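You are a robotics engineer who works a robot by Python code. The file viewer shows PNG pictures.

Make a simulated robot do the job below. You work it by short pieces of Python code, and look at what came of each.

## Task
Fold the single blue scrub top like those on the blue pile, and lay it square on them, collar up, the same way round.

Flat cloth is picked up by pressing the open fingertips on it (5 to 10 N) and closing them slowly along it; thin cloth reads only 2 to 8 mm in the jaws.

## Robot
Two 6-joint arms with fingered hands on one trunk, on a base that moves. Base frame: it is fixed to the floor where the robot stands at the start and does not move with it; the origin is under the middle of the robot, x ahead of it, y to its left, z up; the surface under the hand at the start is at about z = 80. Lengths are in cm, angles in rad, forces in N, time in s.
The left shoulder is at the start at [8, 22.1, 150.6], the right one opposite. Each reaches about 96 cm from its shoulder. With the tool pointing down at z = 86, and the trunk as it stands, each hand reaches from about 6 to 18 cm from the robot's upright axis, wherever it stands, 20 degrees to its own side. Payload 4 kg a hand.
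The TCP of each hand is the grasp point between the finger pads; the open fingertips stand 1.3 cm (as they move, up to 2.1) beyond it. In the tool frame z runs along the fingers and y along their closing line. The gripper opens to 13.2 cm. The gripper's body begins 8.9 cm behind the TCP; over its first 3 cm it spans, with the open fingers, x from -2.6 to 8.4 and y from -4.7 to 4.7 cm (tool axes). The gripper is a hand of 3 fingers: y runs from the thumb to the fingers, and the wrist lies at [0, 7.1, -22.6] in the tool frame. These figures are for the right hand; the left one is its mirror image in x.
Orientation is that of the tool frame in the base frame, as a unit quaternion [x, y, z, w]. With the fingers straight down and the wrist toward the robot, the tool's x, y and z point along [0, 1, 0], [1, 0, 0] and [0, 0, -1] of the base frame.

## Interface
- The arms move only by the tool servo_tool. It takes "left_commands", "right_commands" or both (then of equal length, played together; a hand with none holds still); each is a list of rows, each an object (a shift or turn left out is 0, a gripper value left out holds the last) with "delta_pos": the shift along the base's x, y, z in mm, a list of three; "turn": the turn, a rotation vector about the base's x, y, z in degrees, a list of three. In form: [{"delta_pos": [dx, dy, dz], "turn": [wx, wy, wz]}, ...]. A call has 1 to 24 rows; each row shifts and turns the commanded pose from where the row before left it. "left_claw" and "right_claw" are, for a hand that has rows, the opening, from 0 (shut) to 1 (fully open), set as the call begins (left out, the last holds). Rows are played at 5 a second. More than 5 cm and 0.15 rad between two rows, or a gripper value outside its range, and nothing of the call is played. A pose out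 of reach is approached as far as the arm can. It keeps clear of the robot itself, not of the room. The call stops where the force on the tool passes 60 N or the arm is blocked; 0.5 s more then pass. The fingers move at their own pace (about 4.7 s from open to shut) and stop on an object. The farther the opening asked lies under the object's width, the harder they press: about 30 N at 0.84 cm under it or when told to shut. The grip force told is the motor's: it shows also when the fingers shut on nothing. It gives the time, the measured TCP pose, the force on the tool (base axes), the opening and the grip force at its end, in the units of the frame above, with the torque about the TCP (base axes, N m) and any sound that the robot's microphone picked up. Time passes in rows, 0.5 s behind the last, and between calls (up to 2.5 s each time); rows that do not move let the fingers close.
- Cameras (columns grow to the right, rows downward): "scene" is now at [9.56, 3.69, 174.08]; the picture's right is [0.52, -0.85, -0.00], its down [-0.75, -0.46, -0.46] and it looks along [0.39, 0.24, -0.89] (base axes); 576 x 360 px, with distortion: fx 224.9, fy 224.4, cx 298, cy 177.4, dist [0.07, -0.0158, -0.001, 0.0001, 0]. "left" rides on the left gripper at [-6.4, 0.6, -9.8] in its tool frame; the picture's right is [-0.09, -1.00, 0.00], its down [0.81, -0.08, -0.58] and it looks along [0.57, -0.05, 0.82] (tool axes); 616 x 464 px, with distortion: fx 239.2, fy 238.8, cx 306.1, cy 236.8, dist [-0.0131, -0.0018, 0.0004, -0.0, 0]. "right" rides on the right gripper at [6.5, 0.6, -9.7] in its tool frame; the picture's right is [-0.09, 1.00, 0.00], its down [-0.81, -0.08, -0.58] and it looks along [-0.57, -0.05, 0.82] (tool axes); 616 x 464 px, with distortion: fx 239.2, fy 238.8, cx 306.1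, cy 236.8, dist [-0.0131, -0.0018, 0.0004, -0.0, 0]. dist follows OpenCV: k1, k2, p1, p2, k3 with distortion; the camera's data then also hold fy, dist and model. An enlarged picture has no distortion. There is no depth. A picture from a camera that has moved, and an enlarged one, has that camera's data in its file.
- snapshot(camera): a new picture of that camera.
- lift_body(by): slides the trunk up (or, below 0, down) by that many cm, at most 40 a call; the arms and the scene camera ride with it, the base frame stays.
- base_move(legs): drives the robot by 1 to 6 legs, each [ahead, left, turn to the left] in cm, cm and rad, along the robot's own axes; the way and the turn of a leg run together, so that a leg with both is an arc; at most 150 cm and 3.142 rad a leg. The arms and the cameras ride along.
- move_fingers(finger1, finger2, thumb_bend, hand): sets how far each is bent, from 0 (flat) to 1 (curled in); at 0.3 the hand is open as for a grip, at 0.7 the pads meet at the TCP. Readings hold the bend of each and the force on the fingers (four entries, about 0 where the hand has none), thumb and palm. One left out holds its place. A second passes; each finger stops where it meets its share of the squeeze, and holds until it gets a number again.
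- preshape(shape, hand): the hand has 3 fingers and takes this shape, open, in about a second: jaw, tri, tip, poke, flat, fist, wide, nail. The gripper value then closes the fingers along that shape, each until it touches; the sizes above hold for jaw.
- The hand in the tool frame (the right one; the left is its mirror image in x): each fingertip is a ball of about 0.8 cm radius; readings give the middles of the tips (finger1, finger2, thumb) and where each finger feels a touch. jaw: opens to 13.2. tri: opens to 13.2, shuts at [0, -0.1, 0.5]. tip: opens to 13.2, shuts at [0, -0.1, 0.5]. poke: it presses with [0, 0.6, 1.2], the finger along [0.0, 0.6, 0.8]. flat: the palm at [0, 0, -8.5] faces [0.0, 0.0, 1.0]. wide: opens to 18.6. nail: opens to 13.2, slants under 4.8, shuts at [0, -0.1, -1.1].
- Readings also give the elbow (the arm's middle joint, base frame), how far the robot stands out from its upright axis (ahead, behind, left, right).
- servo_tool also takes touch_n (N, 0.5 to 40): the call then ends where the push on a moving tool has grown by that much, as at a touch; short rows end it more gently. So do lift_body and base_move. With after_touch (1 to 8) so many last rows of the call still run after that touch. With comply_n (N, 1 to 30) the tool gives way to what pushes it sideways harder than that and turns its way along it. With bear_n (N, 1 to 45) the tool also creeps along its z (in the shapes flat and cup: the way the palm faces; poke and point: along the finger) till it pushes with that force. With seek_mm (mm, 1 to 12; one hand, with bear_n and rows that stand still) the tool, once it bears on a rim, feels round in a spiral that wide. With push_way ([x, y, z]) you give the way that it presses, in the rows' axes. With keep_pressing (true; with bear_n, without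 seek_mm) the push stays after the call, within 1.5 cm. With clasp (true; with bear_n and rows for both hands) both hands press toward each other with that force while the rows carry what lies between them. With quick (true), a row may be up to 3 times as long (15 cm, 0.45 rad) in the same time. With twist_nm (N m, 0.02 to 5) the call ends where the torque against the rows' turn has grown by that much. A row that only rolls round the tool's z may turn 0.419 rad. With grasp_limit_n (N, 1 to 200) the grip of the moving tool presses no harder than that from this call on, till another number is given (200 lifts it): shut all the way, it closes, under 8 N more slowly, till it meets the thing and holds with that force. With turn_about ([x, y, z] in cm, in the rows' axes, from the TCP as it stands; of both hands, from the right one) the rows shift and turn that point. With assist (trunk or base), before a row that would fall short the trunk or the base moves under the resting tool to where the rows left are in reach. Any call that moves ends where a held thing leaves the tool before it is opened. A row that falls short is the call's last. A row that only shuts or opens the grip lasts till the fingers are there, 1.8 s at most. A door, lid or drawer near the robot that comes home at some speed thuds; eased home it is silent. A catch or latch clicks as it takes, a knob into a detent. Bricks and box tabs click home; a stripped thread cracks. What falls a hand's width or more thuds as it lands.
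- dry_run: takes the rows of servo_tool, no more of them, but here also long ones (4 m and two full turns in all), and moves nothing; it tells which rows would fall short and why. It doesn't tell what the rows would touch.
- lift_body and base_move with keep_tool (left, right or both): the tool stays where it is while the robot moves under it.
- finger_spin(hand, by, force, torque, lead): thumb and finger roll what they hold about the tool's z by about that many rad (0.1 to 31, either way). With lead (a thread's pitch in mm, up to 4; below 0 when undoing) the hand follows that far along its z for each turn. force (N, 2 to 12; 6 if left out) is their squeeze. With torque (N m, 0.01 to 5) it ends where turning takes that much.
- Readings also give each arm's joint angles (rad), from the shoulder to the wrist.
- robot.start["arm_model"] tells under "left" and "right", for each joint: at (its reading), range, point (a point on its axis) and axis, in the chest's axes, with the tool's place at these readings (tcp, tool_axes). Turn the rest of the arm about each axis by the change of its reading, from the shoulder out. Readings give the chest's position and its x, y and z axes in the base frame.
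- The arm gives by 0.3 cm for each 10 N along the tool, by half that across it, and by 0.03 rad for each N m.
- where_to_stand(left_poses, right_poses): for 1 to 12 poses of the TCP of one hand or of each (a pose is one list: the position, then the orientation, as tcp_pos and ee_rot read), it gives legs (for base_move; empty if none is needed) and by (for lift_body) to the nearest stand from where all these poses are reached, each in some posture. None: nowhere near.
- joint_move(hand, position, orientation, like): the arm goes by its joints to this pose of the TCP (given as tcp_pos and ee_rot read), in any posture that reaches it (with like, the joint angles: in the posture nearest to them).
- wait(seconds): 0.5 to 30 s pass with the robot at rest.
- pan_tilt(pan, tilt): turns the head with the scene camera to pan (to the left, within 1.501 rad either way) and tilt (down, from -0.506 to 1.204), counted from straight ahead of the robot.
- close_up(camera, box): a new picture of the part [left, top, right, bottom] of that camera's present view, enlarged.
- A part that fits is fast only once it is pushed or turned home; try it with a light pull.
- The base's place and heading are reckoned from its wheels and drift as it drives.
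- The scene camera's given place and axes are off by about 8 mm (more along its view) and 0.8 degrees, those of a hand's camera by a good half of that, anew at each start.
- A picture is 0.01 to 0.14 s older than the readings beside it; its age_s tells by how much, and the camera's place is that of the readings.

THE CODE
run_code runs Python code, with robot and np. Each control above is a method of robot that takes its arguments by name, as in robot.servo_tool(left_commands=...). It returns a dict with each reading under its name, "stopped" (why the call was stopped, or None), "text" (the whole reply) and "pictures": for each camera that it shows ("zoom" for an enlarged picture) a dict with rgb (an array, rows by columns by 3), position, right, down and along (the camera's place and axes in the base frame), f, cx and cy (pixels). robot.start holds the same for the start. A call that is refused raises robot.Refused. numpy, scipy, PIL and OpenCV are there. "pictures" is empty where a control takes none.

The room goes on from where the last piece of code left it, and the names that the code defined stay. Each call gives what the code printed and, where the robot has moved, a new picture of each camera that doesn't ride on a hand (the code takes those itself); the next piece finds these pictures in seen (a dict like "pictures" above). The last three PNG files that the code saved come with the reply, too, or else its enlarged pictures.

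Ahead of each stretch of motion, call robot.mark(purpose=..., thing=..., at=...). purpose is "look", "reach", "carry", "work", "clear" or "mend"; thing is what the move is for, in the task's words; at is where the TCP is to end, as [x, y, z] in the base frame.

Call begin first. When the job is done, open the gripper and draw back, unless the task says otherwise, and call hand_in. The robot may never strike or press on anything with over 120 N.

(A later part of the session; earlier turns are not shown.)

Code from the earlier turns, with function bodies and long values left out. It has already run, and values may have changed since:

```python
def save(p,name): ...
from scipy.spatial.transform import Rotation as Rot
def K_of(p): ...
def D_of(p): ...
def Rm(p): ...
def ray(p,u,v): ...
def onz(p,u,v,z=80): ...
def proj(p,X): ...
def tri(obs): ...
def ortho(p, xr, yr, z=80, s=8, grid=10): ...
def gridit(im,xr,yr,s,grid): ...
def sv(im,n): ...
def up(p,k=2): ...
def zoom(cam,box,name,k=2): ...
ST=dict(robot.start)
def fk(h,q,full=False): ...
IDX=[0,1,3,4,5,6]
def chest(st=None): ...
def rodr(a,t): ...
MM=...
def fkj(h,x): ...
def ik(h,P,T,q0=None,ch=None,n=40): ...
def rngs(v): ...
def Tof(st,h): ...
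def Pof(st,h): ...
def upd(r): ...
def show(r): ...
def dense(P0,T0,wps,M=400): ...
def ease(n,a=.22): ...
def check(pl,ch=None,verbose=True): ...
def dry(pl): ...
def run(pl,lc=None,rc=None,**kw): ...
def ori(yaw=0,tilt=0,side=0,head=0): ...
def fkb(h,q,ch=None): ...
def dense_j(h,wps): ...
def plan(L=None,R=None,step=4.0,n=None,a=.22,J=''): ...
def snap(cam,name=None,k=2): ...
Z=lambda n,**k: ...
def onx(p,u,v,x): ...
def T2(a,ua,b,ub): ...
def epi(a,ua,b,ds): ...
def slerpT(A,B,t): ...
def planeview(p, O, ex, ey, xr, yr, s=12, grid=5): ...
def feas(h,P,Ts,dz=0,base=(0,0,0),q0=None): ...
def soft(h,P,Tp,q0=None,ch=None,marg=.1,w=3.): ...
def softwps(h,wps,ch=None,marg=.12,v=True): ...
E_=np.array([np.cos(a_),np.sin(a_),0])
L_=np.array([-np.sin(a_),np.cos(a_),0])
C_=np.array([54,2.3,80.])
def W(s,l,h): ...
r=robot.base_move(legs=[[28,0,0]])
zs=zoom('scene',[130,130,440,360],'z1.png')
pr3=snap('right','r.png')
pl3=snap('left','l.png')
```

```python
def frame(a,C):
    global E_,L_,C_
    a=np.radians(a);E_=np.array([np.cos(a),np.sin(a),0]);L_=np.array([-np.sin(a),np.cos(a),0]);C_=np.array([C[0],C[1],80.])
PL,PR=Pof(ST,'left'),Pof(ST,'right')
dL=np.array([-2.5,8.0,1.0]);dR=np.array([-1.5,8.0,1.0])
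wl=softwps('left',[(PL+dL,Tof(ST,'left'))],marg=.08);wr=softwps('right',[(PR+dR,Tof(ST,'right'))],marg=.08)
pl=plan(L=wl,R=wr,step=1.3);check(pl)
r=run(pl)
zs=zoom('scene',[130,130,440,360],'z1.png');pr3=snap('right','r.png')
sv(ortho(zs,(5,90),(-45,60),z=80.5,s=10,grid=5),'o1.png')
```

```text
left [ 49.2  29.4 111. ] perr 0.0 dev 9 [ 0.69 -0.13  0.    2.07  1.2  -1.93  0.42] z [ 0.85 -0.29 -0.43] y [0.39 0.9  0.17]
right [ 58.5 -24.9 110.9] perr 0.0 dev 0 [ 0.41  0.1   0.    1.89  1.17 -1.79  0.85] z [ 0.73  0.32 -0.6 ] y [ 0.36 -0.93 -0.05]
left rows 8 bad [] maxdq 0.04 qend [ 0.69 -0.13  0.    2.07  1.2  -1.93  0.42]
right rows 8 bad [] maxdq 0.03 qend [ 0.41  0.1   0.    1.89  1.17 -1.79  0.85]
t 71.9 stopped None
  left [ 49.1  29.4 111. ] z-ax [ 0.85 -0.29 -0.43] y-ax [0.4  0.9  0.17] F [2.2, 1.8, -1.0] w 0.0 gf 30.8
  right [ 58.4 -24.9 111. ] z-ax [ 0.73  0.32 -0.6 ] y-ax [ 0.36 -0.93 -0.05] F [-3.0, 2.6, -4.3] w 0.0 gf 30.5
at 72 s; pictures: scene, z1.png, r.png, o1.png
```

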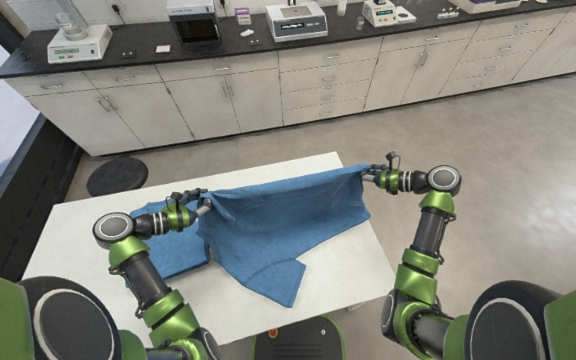

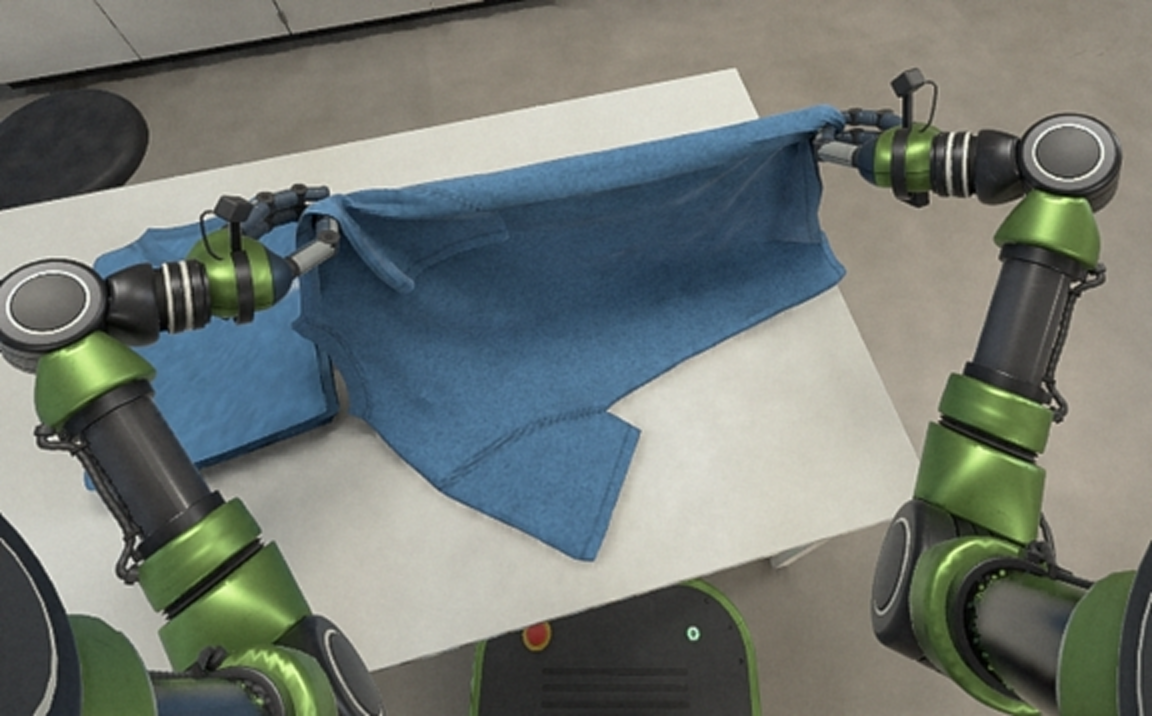

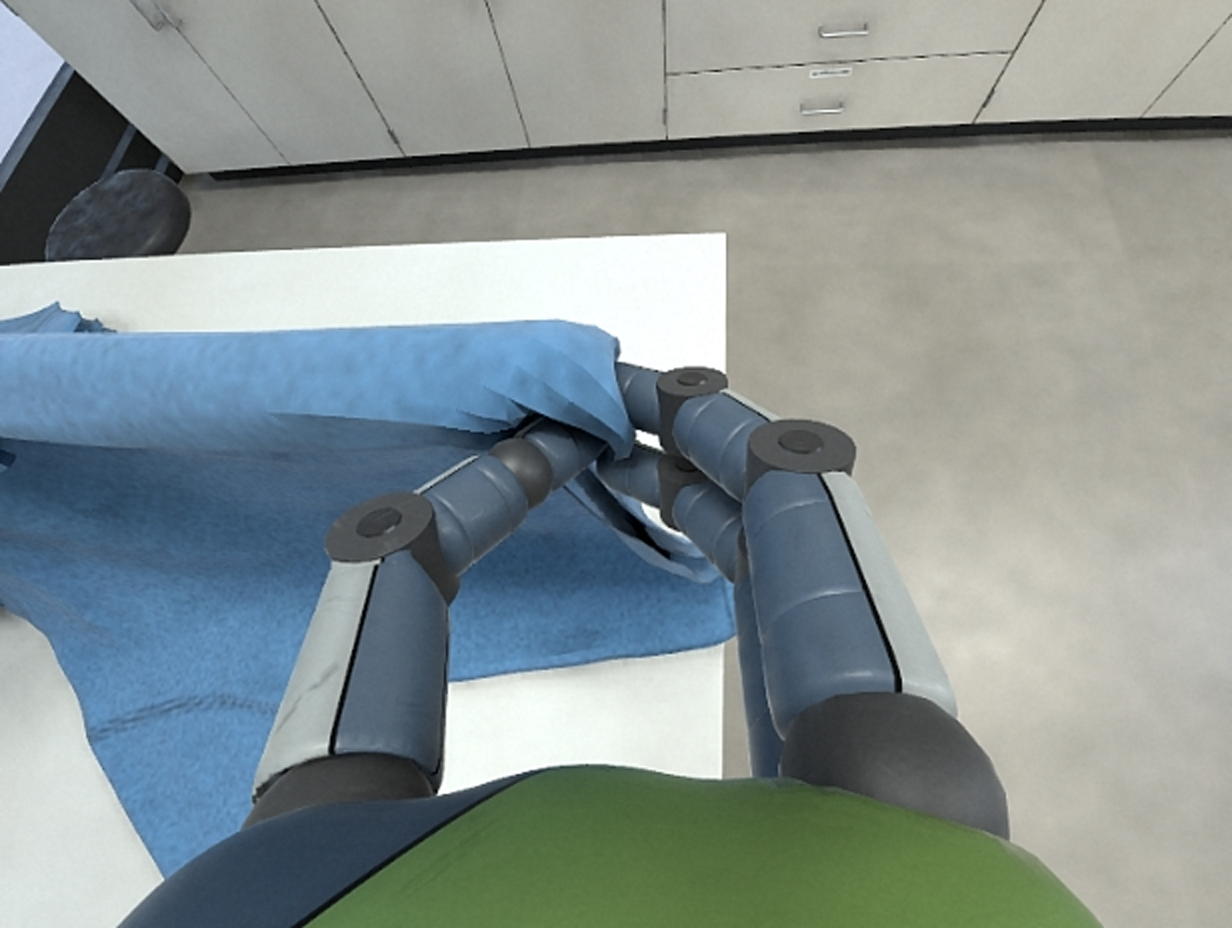

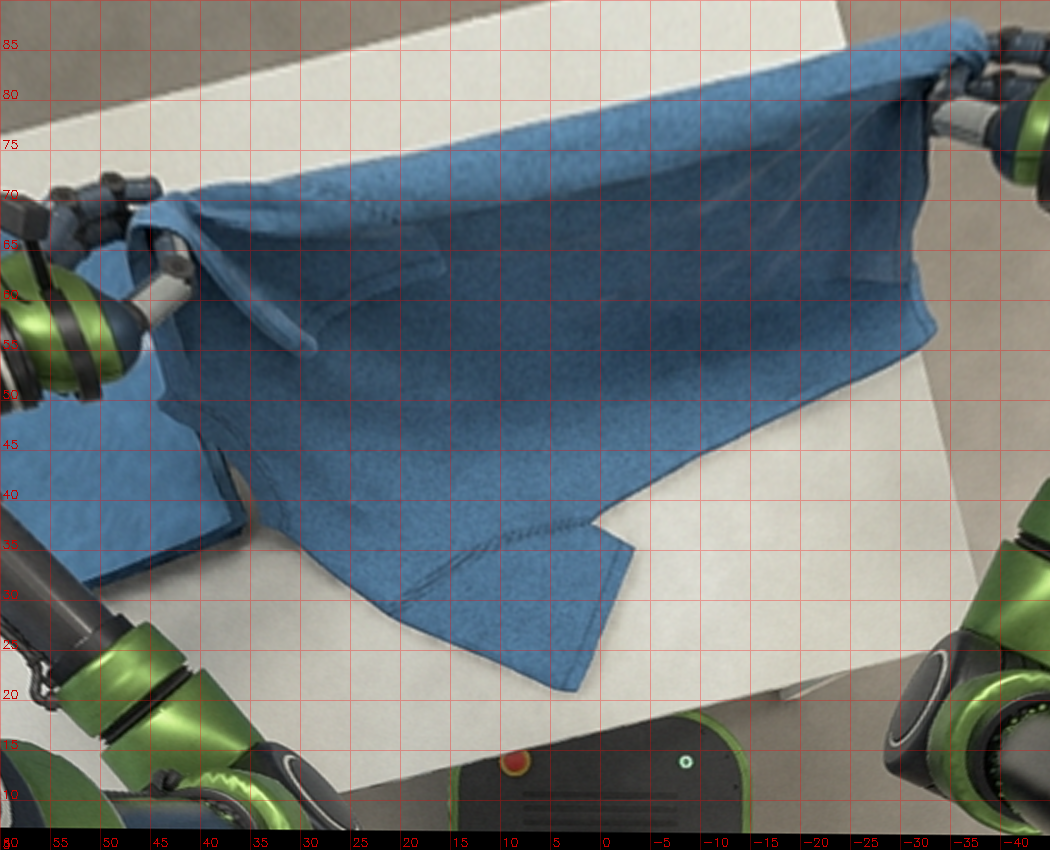

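```python
ta=np.radians(14.2);U_=np.array([np.cos(ta),np.sin(ta),0]);V_=np.array([-np.sin(ta),np.cos(ta),0])
def UV(u,v,h): return u*U_+v*V_+np.array([0,0,80+h])
def toUV(P): P=np.array(P);return np.array([P@U_,P@V_,P[2]-80])
wl=softwps('left',[(UV(48,16,38),ori(85,60,0,-25)),(UV(53,15.8,35),ori(75,58,0,-28)),(UV(60,15.5,31),ori(60,58,0,-32))],marg=.1)
wr=softwps('right',[(UV(37,-37.6,45),ori(-105,60,0,42)),(UV(46,-38.8,37),ori(-100,55,0,45)),(UV(57,-39.4,31),ori(-95,48,0,48))],marg=.1)
pl=plan(L=wl[:1],R=wr[:1],step=2.2,a=.35);check(pl)
print(np.linalg.norm(pl['left']['P']-pl['right']['P'],axis=1).round(1))
r=run(pl)
zs=zoom('scene',[130,130,440,360],'z1.png');pr3=snap('right','r.png')
```

```text
left [ 42.6  27.3 118. ] perr 0.0 dev 14 [ 0.78 -0.33  0.    2.43  1.29 -1.91  0.65] z [ 0.89 -0.18 -0.42] y [0.24 0.96 0.11]
left [ 47.5  28.3 115. ] perr 0.0 dev 15 [ 0.67 -0.19  0.    2.27  1.14 -1.91  0.45] z [ 0.88 -0.21 -0.41] y [0.35 0.89 0.29]
left [ 54.4  29.7 111. ] perr 0.0 dev 14 [ 0.58 -0.01  0.    2.    0.94 -1.91  0.08] z [ 0.87 -0.3  -0.4 ] y [0.49 0.7  0.53]
right [ 45.1 -27.4 125. ] perr 0.0 dev 18 [ 0.77 -0.06  0.    2.32  1.71 -1.91  1.21] z [ 0.81  0.43 -0.4 ] y [ 0.32 -0.89 -0.31]
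right [ 54.1 -26.3 117. ] perr 0.0 dev 16 [ 0.55  0.08  0.    2.    1.43 -1.91  0.91] z [ 0.76  0.44 -0.48] y [ 0.42 -0.89 -0.15]
right [ 64.9 -24.2 111. ] perr 0.0 dev 12 [ 0.37  0.35  0.    1.55  1.18 -1.91  0.69] z [ 0.65  0.46 -0.6 ] y [ 0.56 -0.83 -0.03]
left rows 11 bad [] maxdq 0.05 qend [ 0.78 -0.33  0.    2.43  1.29 -1.91  0.65]
right rows 11 bad [] maxdq 0.07 qend [ 0.77 -0.06  0.    2.32  1.71 -1.91  1.21]
[55.1 55.1 55.  55.  54.9 54.9 54.9 55.  55.  55.1 55.1 55.2]
t 75.0 stopped None
  left [ 42.7  27.2 118.1] z-ax [ 0.89 -0.17 -0.42] y-ax [0.24 0.96 0.12] F [2.2, 1.1, -1.1] w 0.0 gf 30.2
  right [ 45.1 -27.4 124.9] z-ax [ 0.81  0.43 -0.4 ] y-ax [ 0.32 -0.9  -0.31] F [-3.1, 4.0, -5.1] w 0.0 gf 29.7
at 77 s; pictures: scene, z1.png, r.png
```

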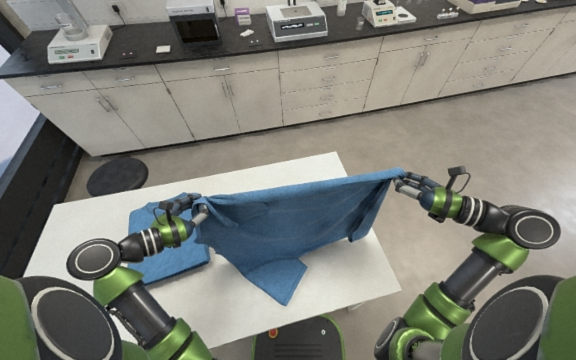

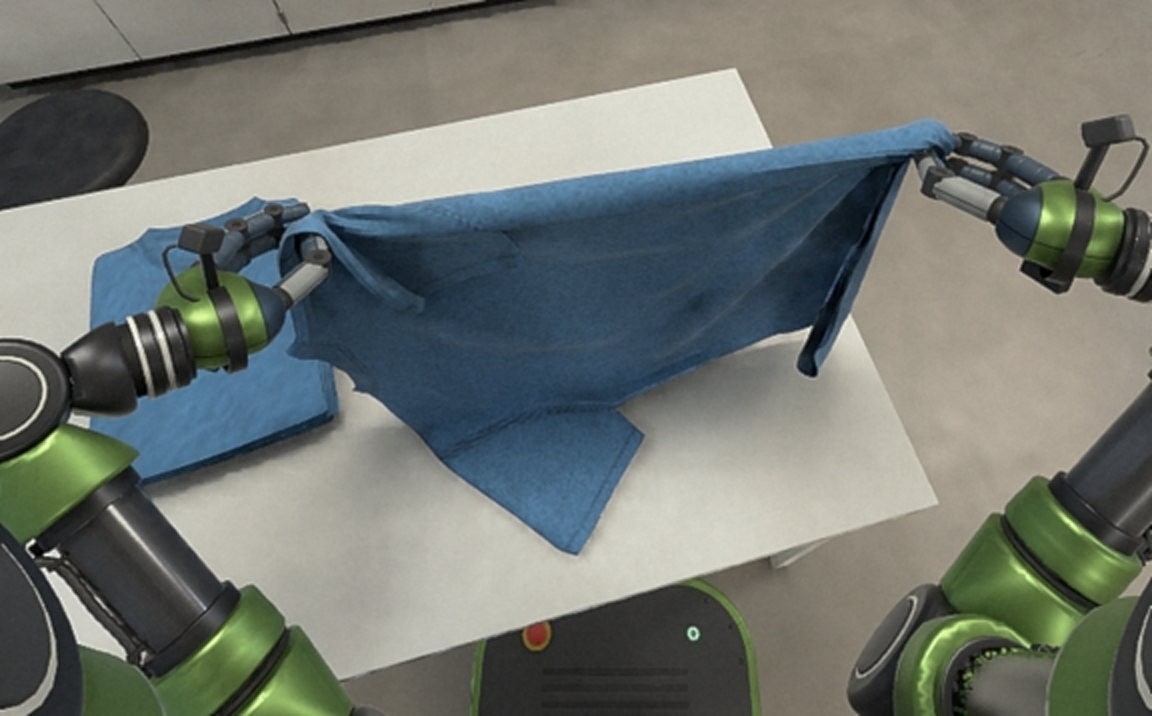

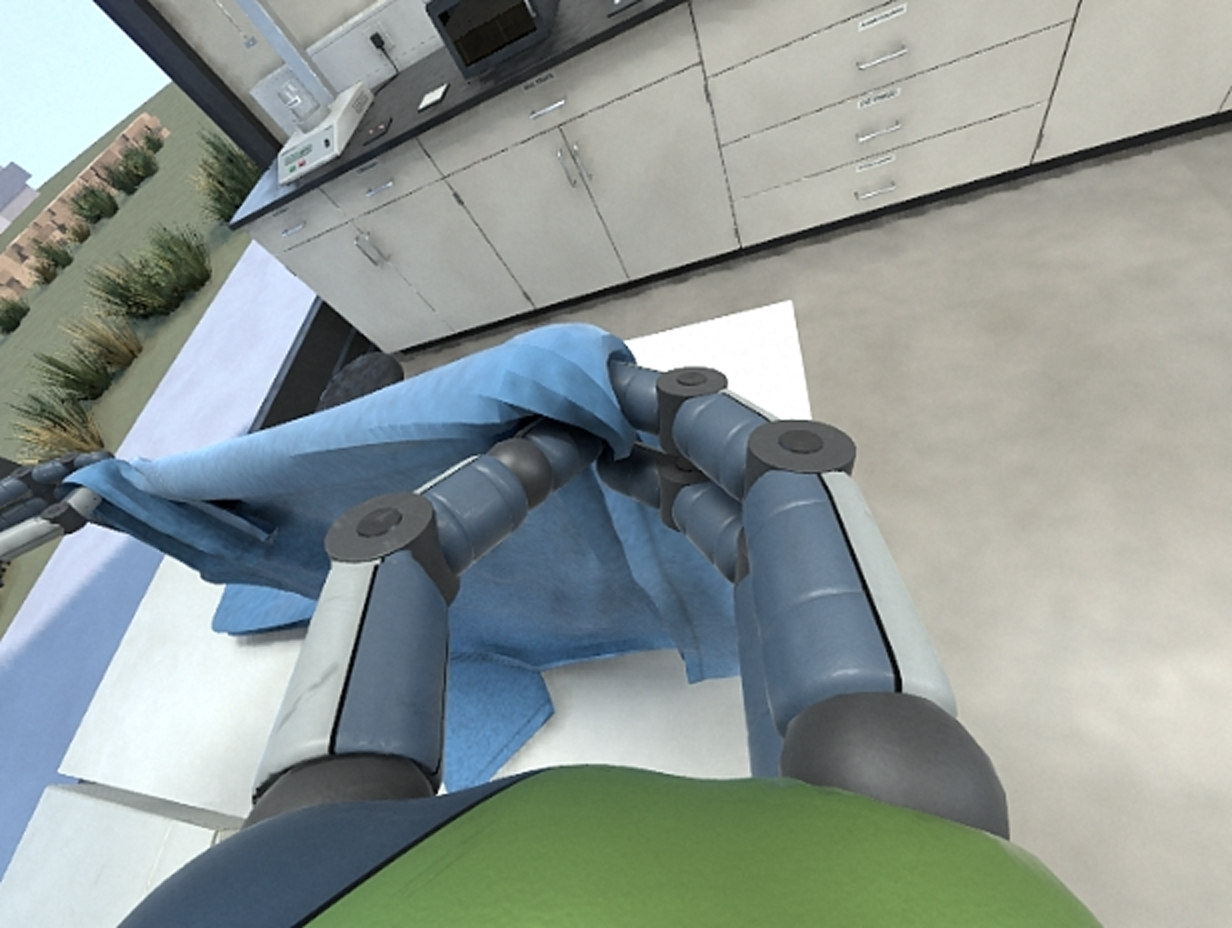

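```python
wl2=softwps('left',[(UV(50,15.6,40),ori(85,60,0,-25)),(UV(55,15.3,36),ori(75,58,0,-28)),(UV(60,15.3,31),ori(60,58,0,-32))],marg=.1,v=False)
wr2=softwps('right',[(UV(41,-39.0,39.5),ori(-103,58,0,42)),(UV(49,-39.6,34),ori(-100,53,0,45)),(UV(57,-39.8,29.5),ori(-95,48,0,48))],marg=.1,v=False)
pl=plan(L=wl2,R=wr2,step=2.0,a=.25);check(pl)
print(np.linalg.norm(pl['left']['P']-pl['right']['P'],axis=1).round(1))
r=run(pl)
zs=zoom('scene',[130,130,440,360],'z1.png');pr3=snap('right','r.png')
def tabview(p,ur=(10,90),vr=(-55,45),z=80.5,s=10,grid=5):
    # up = u, right = -v (labels along the bottom are -v)
    return planeview(p,[0,0,z],-V_,U_,(-vr[1],-vr[0]),ur,s=s,grid=grid)
sv(tabview(zs),'o1.png')
```

```text
left rows 15 bad [] maxdq 0.07 qend [ 0.57 -0.01  0.    2.    0.94 -1.91  0.09]
right rows 15 bad [] maxdq 0.08 qend [ 0.37  0.36  0.    1.5   1.16 -1.91  0.64]
[55.2 55.1 55.1 55.2 55.3 55.6 55.7 55.7 55.5 55.4 55.4 55.3 55.3 55.2
 55.2 55.2]
t 80.9 stopped None
  left [ 54.5  29.5 110.9] z-ax [ 0.86 -0.31 -0.4 ] y-ax [0.49 0.7  0.52] F [1.3, 1.6, -0.7] w 0.0 gf 30.4
  right [ 65.  -24.6 109.5] z-ax [ 0.65  0.46 -0.61] y-ax [ 0.57 -0.82 -0.02] F [-2.6, 2.1, -3.5] w 0.0 gf 30.0
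at 82 s; pictures: scene, z1.png, r.png, o1.png
```

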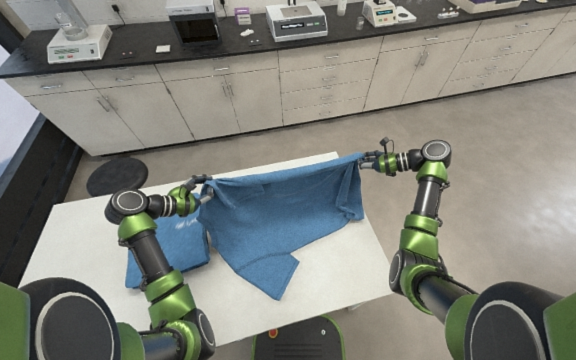

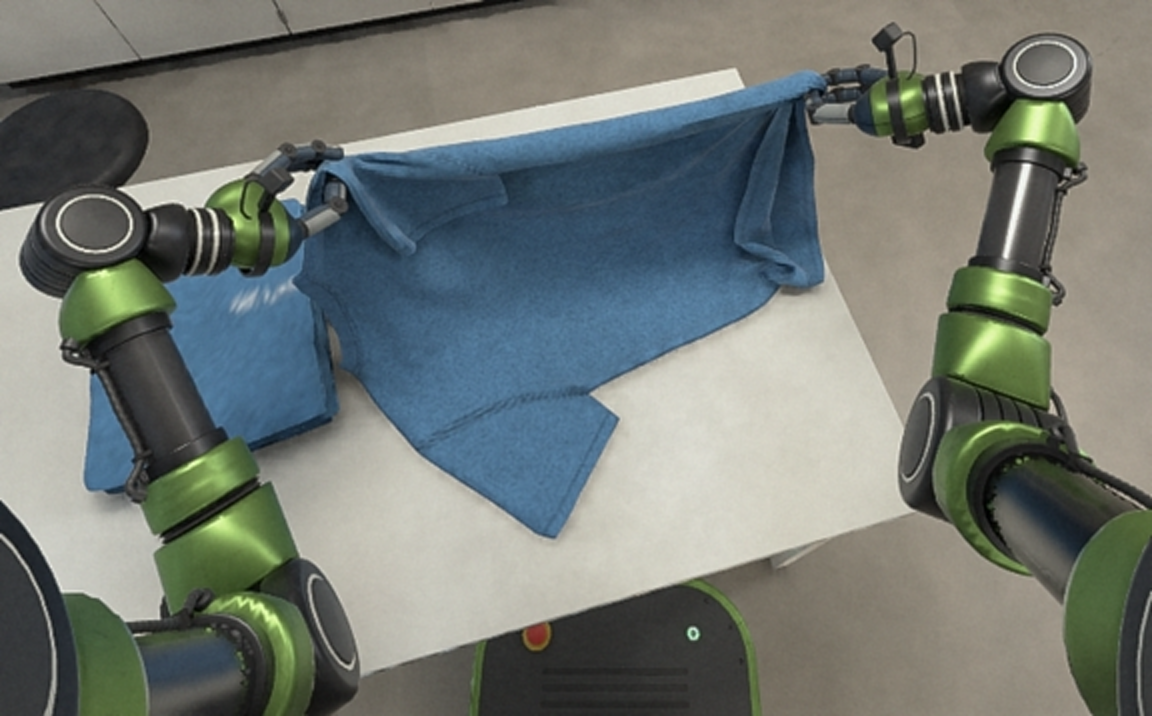

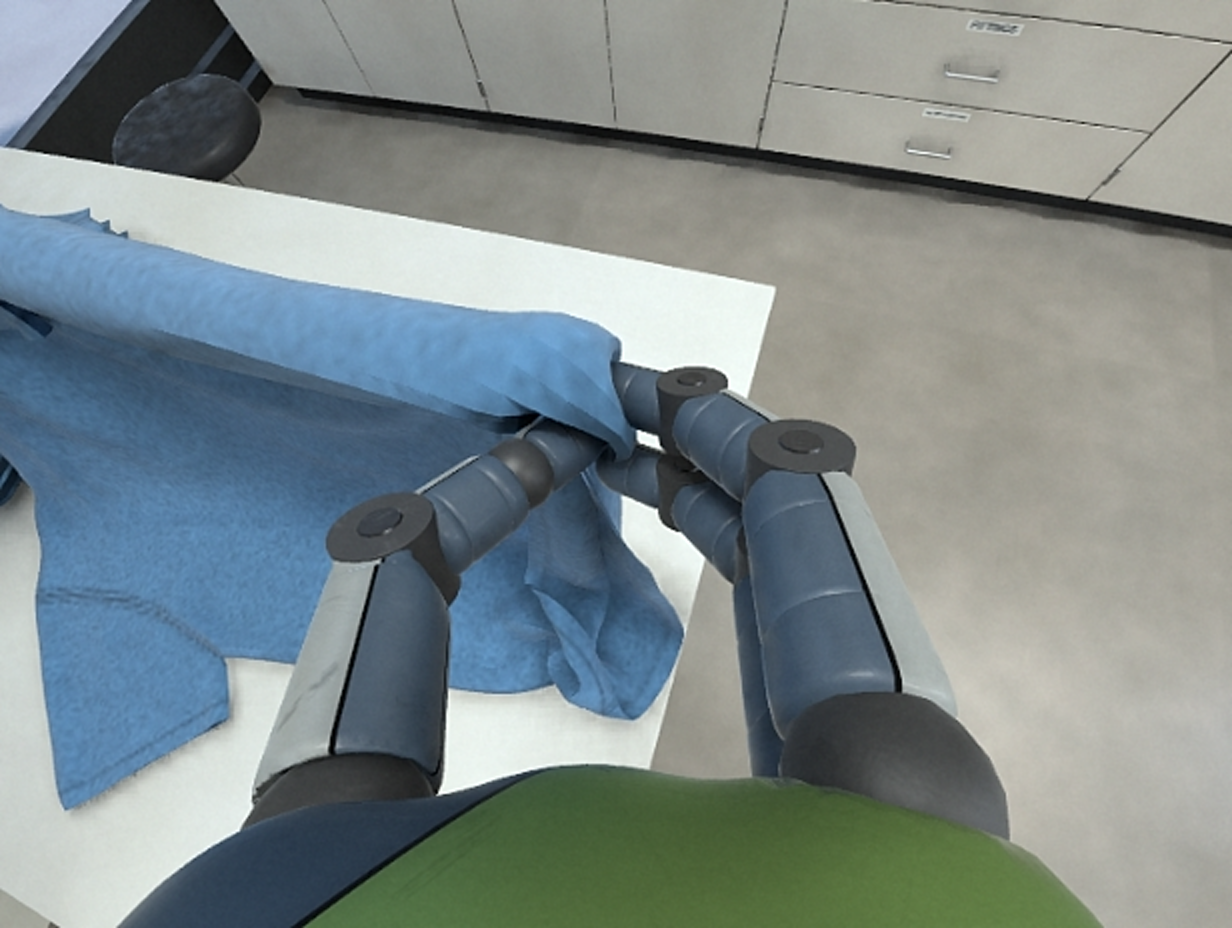

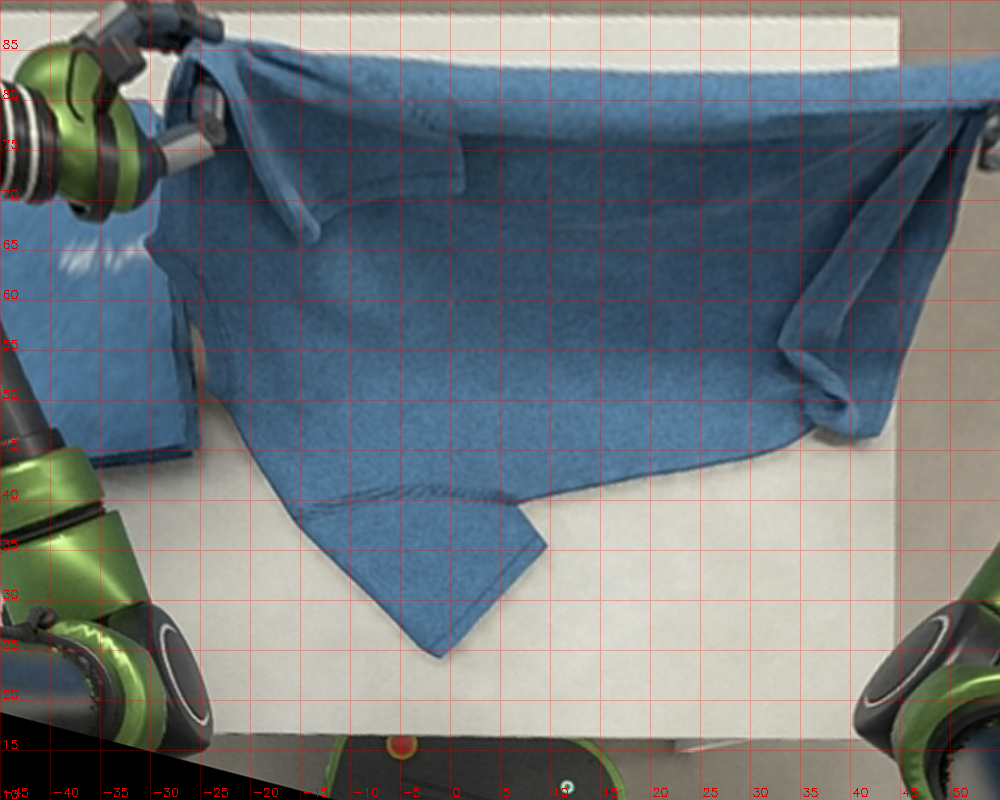

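```python
robot.mark(purpose='mend',thing='blue scrub top (turned-over hem)',at=[float(x) for x in UV(36,14.5,52)])
wl=softwps('left',[(UV(50,15,41),ori(85,60,0,-25)),(UV(36,14.3,52.5),ori(115,68,0,-35))],marg=.08)
wr=softwps('right',[(UV(46,-39.8,37),ori(-100,53,0,45)),(UV(32,-40,43.5),ori(-108,55,0,42))],marg=.08)
pl=plan(L=wl,R=wr,step=2.6,a=.3);check(pl)
print(np.linalg.norm(pl['left']['P']-pl['right']['P'],axis=1).round(1))
t=robot.dry_run(left_commands=pl['left']['rows'],right_commands=pl['right']['rows'])['text'];print(t[:300])
if t.startswith('every'):
    r=run(pl)
    zs=zoom('scene',[130,130,440,360],'z1.png');pr3=snap('right','r.png')
```

```text
left [ 44.8  26.8 121. ] perr 0.0 dev 12 [ 0.73 -0.21  0.    2.43  1.36 -1.93  0.8 ] z [ 0.88 -0.23 -0.41] y [0.29 0.95 0.08]
left [ 31.4  22.7 132.5] perr 0.0 dev 23 [ 1.08 -0.24  0.    2.49  2.37 -1.93  1.72] z [ 0.67 -0.72 -0.18] y [ 0.42  0.58 -0.7 ]
right [ 54.4 -27.3 117. ] perr 0.0 dev 16 [ 0.57  0.1   0.    1.99  1.42 -1.93  0.93] z [ 0.75  0.43 -0.51] y [ 0.41 -0.9  -0.14]
right [ 40.8 -30.9 123.5] perr 0.0 dev 28 [ 0.96 -0.17  0.    2.4   1.72 -1.93  1.27] z [ 0.84  0.3  -0.44] y [ 0.13 -0.92 -0.37]
left rows 17 bad [(10, np.float64(0.5)), (11, np.float64(0.4))] maxdq 0.15 qend [ 1.08 -0.24  0.    2.49  2.37 -1.93  1.72]
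right rows 17 bad [] maxdq 0.08 qend [ 0.96 -0.17  0.    2.4   1.72 -1.93  1.27]
[55.1 55.1 55.1 55.1 55.1 55.1 55.1 55.1 55.1 55.1 55.1 55.1 55.1 55.1
 55.2 55.2 55.2 55.2]
left hand would fall short: row 10, 11 (row 10: joint 5 at its end (1 is at the shoulder); short by 2.5 cm and 0.105 rad; another posture of the arm reaches the last pose; with assist the robot looks for a place from which the rows are in reach)
left fingertips at the last pose, as now bent (base fr
at 83 s; pictures: scene
```

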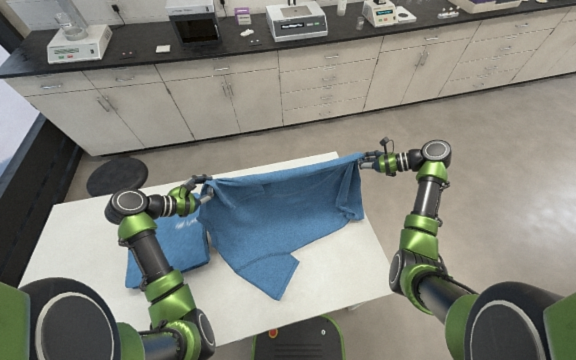

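```python
def splan(L=None,R=None,step=4.,n=None,a=.22,marg=.08,ch=None,v=True):
    while True:
        pl=plan(L=L,R=R,step=step,n=n,a=a);ok=True;info=[]
        for h,d in pl.items():
            q=np.array(ST[h+'_joint angles'],float);Ts=[d['R'][0].as_matrix()];dev=[];pe=[];qs=[q];rg=MM[h]['rg']
            m0=max(0.0,min((q[IDX]-rg[:,0]).min(),(rg[:,1]-q[IDX]).min()))
            for i,(P,R_) in enumerate(zip(d['P'][1:],d['R'][1:])):
                m=min(marg,m0+.02*(i+1))
                q,T,e,an=soft(h,P,R_.as_matrix(),q0=q,ch=ch,marg=m)
                if an<1.0 and e<.1: T=R_.as_matrix()
                Ts.append(T);dev.append(an);pe.append(e);qs.append(q)
            Rr=Rot.from_matrix(np.array(Ts));dr=(Rr[1:]*Rr[:-1].inv()).as_rotvec();dp=np.diff(d['P'],axis=0)
            if np.linalg.norm(dr,axis=1).max()>.147: ok=False
            d['R']=Rr;d['rows']=[dict(delta_pos=[float(x) for x in a_*10],turn=[float(x) for x in np.degrees(b)]) for a_,b in zip(dp,dr)];d['qs']=qs
            info.append(f"{h} rows {len(dp)} maxdev {max(dev):.0f} enddev {dev[-1]:.0f} perr {max(pe):.1f} maxdq {abs(np.diff(qs,axis=0)).max():.2f} q {q.round(2)} z {Ts[-1][:,2].round(2)} y {Ts[-1][:,1].round(2)}")
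        n=len(dp)+2
        if ok or n>60:
            if v: print('\n'.join(info))
            return pl
def okay(pl):
    n=len(next(iter(pl.values()))['rows'])
    if n>24:
        k=int(np.ceil(n/24));ii=list(range(0,n+1,k))
        if ii[-1]!=n: ii.append(n)
        kw={h+'_commands':[dict(delta_pos=[float(x) for x in a_*10],turn=[float(x) for x in np.degrees(b)]) for a_,b in zip(np.diff(d['P'][ii],axis=0),(d['R'][ii][1:]*d['R'][ii][:-1].inv()).as_rotvec())] for h,d in pl.items()}
    else: kw={h+'_commands':d['rows'] for h,d in pl.items()}
    t=robot.dry_run(**kw)['text']
    if not t.startswith('every'): print(t[:700])
    return t.startswith('every')
def gap(pl): print(np.linalg.norm(pl['left']['P']-pl['right']['P'],axis=1).round(1))
pl=splan(L=[(UV(52,15,42),ori(90,62,0,-25)),(UV(41,14.0,52.5),ori(110,78,0,-30))],R=[(UV(47,-39.8,36.5),ori(-100,53,0,42)),(UV(34,-40,43.5),ori(-108,55,0,35))],step=2.6,a=.3)
gap(pl)
if okay(pl):
    r=run(pl)
    zs=zoom('scene',[130,130,440,360],'z1.png');pr3=snap('right','r.png')
```

```text
left rows 14 maxdev 8 enddev 8 perr 0.0 maxdq 0.16 q [ 0.98 -0.23  0.    2.49  2.16 -1.93  1.26] z [ 0.81 -0.57 -0.11] y [ 0.49  0.77 -0.41]
right rows 14 maxdev 18 enddev 18 perr 0.0 maxdq 0.09 q [ 0.88 -0.11  0.    2.38  1.66 -1.93  1.29] z [ 0.82  0.32 -0.48] y [ 0.17 -0.93 -0.33]
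[55.1 55.2 55.2 55.2 55.3 55.3 55.4 55.4 55.4 55.4 55.4 55.3 55.3 55.2
 55.2]
t 86.2 stopped None
  left [ 36.3  23.7 132.6] z-ax [ 0.81 -0.57 -0.11] y-ax [ 0.49  0.77 -0.41] F [4.5, 2.3, -1.9] w 0.0 gf 30.6
  right [ 42.8 -30.4 123.6] z-ax [ 0.82  0.32 -0.47] y-ax [ 0.17 -0.93 -0.33] F [-3.4, 2.5, -4.7] w 0.0 gf 30.0
at 88 s; pictures: scene, z1.png, r.png
```

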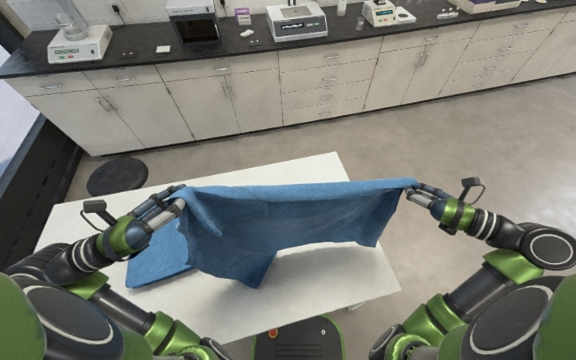

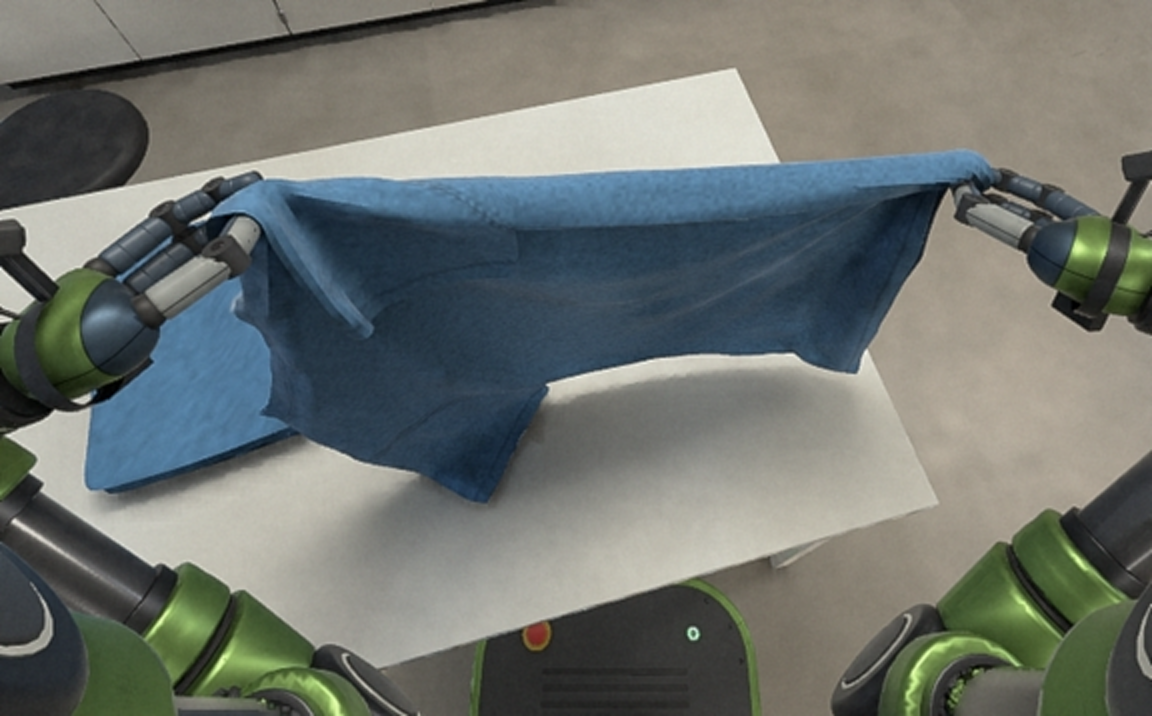

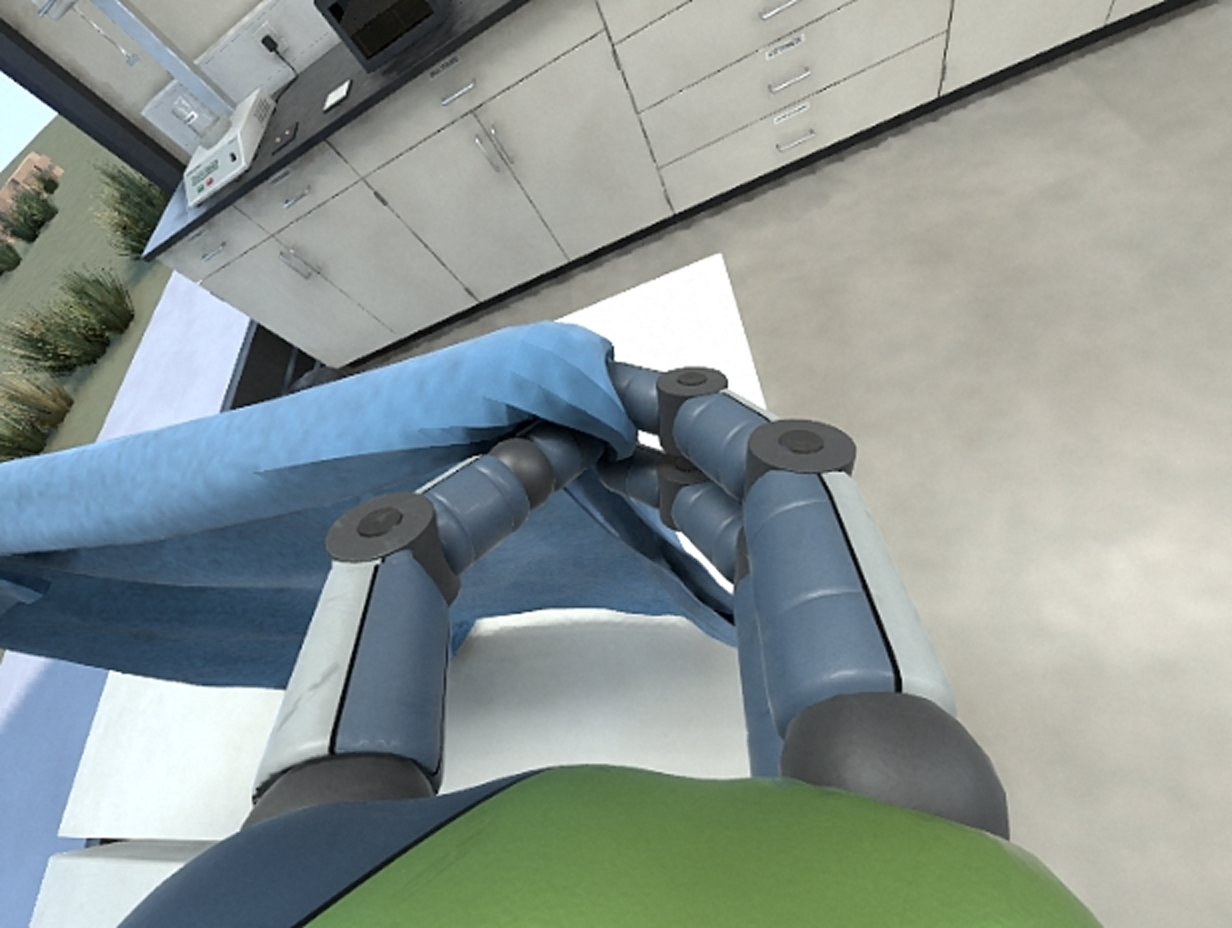

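```python
pl3=snap('left','l.png')
print('tip',toUV(onz(zs,485/2,500/2,80.5)).round(1),'cuff low',[toUV(onz(zs,548/2,388/2,z)).round(1) for z in(81,84,87)])
print('hem corner',[toUV(onz(zs,857/2,372/2,z)).round(1) for z in(81,84,87)])
print('seam mid',[toUV(onz(zs,720/2,353/2,z)).round(1) for z in(81,84,87)],[toUV(onz(pr3,580/2,608/2,z)).round(1) for z in(81,84,87)])
print(toUV(Pof(ST,'left')),toUV(Pof(ST,'right')))
```

```text
tip [30.1  8.2  0.5] cuff low [array([41.1, -1.8,  1. ]), array([40.2, -1.8,  4. ]), array([39.2, -1.9,  7. ])]
hem corner [array([ 32.9, -41.6,   1. ]), array([ 32.2, -40.4,   4. ]), array([ 31.5, -39.2,   7. ])]
seam mid [array([ 39.9, -25. ,   1. ]), array([ 38.9, -24.3,   4. ]), array([ 38. , -23.6,   7. ])] [array([ 40. , -17.7,   1. ]), array([ 39.3, -19.2,   4. ]), array([ 38.7, -20.7,   7. ])]
[41.01189263 14.05904916 52.58      ] [ 33.98387326 -40.00895472  43.56      ]
at 88 s; pictures: l.png
```

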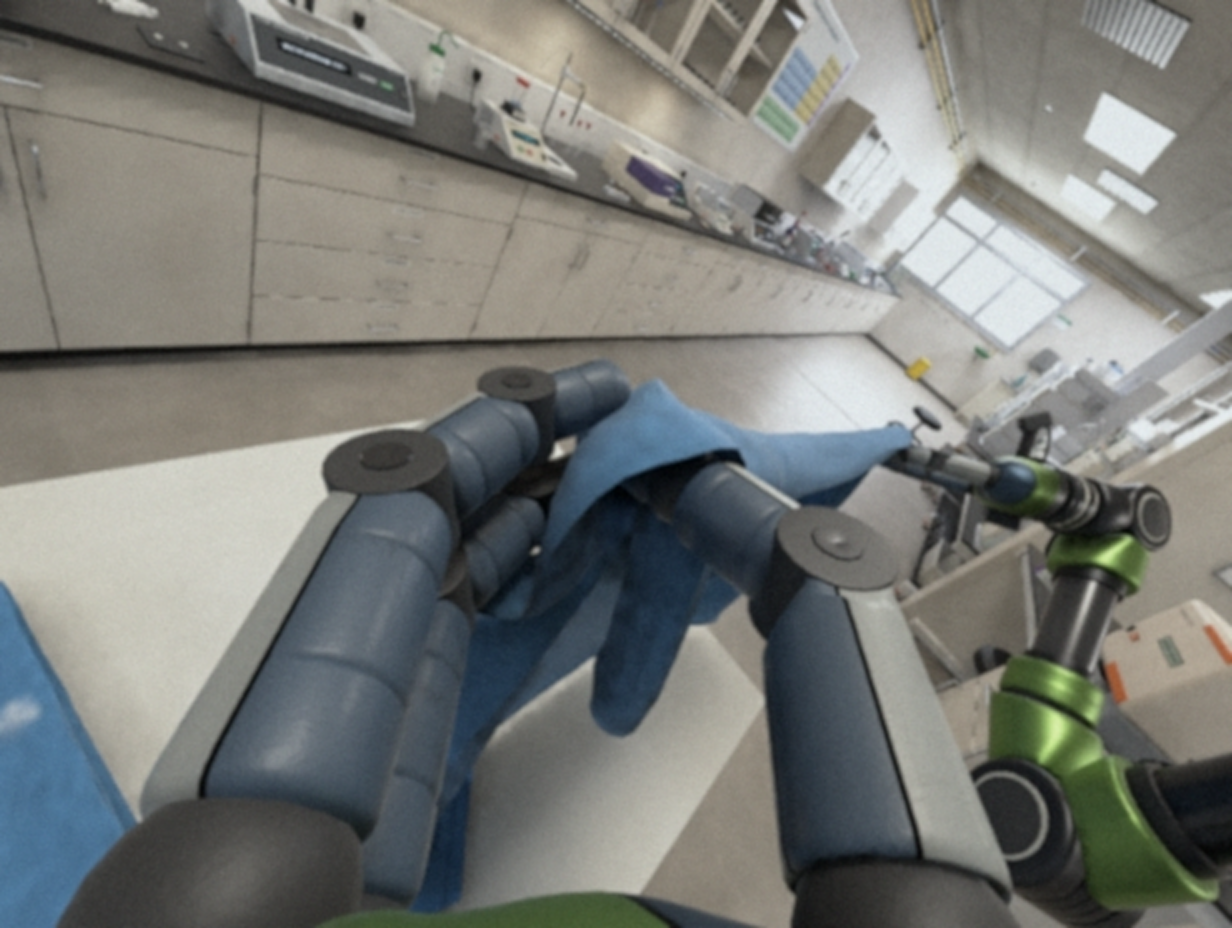

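```python
robot.mark(purpose='work',thing='blue scrub top (lay it flat, face down)',at=[float(x) for x in UV(66,13,30)])
pl=splan(L=[(UV(47,13.0,45.5),ori(100,72,0,-28)),(UV(55,12.8,37.5),ori(80,62,0,-28)),(UV(66,13,30),ori(55,58,0,-32))],R=[(UV(41,-41.4,38.5),ori(-103,55,0,35)),(UV(50,-42,34),ori(-100,52,0,40)),(UV(60,-41.8,29),ori(-95,48,0,45))],step=2.3,a=.25)
gap(pl)
if okay(pl):
    r=run(pl)
    zs=zoom('scene',[130,130,440,360],'z1.png');pr3=snap('right','r.png');sv(tabview(zs),'o1.png')
```

```text
left rows 16 maxdev 9 enddev 8 perr 0.0 maxdq 0.13 q [ 0.47  0.18  0.    1.78  0.86 -1.93  0.02] z [ 0.81 -0.38 -0.45] y [0.59 0.59 0.55]
right rows 16 maxdev 12 enddev 5 perr 0.0 maxdq 0.10 q [ 0.36  0.5   0.    1.28  1.13 -1.93  0.59] z [ 0.59  0.48 -0.64] y [ 0.6  -0.8  -0.04]
[55.3 55.2 55.1 55.1 55.  55.  55.  55.1 55.2 55.2 55.2 55.2 55.2 55.2
 55.2 55.2 55.1]
t 92.2 stopped None
  left [ 60.8  28.7 110. ] z-ax [ 0.81 -0.38 -0.45] y-ax [0.59 0.6  0.55] F [1.1, 1.4, -0.5] w 0.0 gf 30.3
  right [ 68.4 -25.9 108.9] z-ax [ 0.59  0.48 -0.65] y-ax [ 0.6  -0.8  -0.04] F [-3.0, 2.1, -3.8] w 0.0 gf 30.4
at 94 s; pictures: scene, z1.png, r.png, o1.png
```

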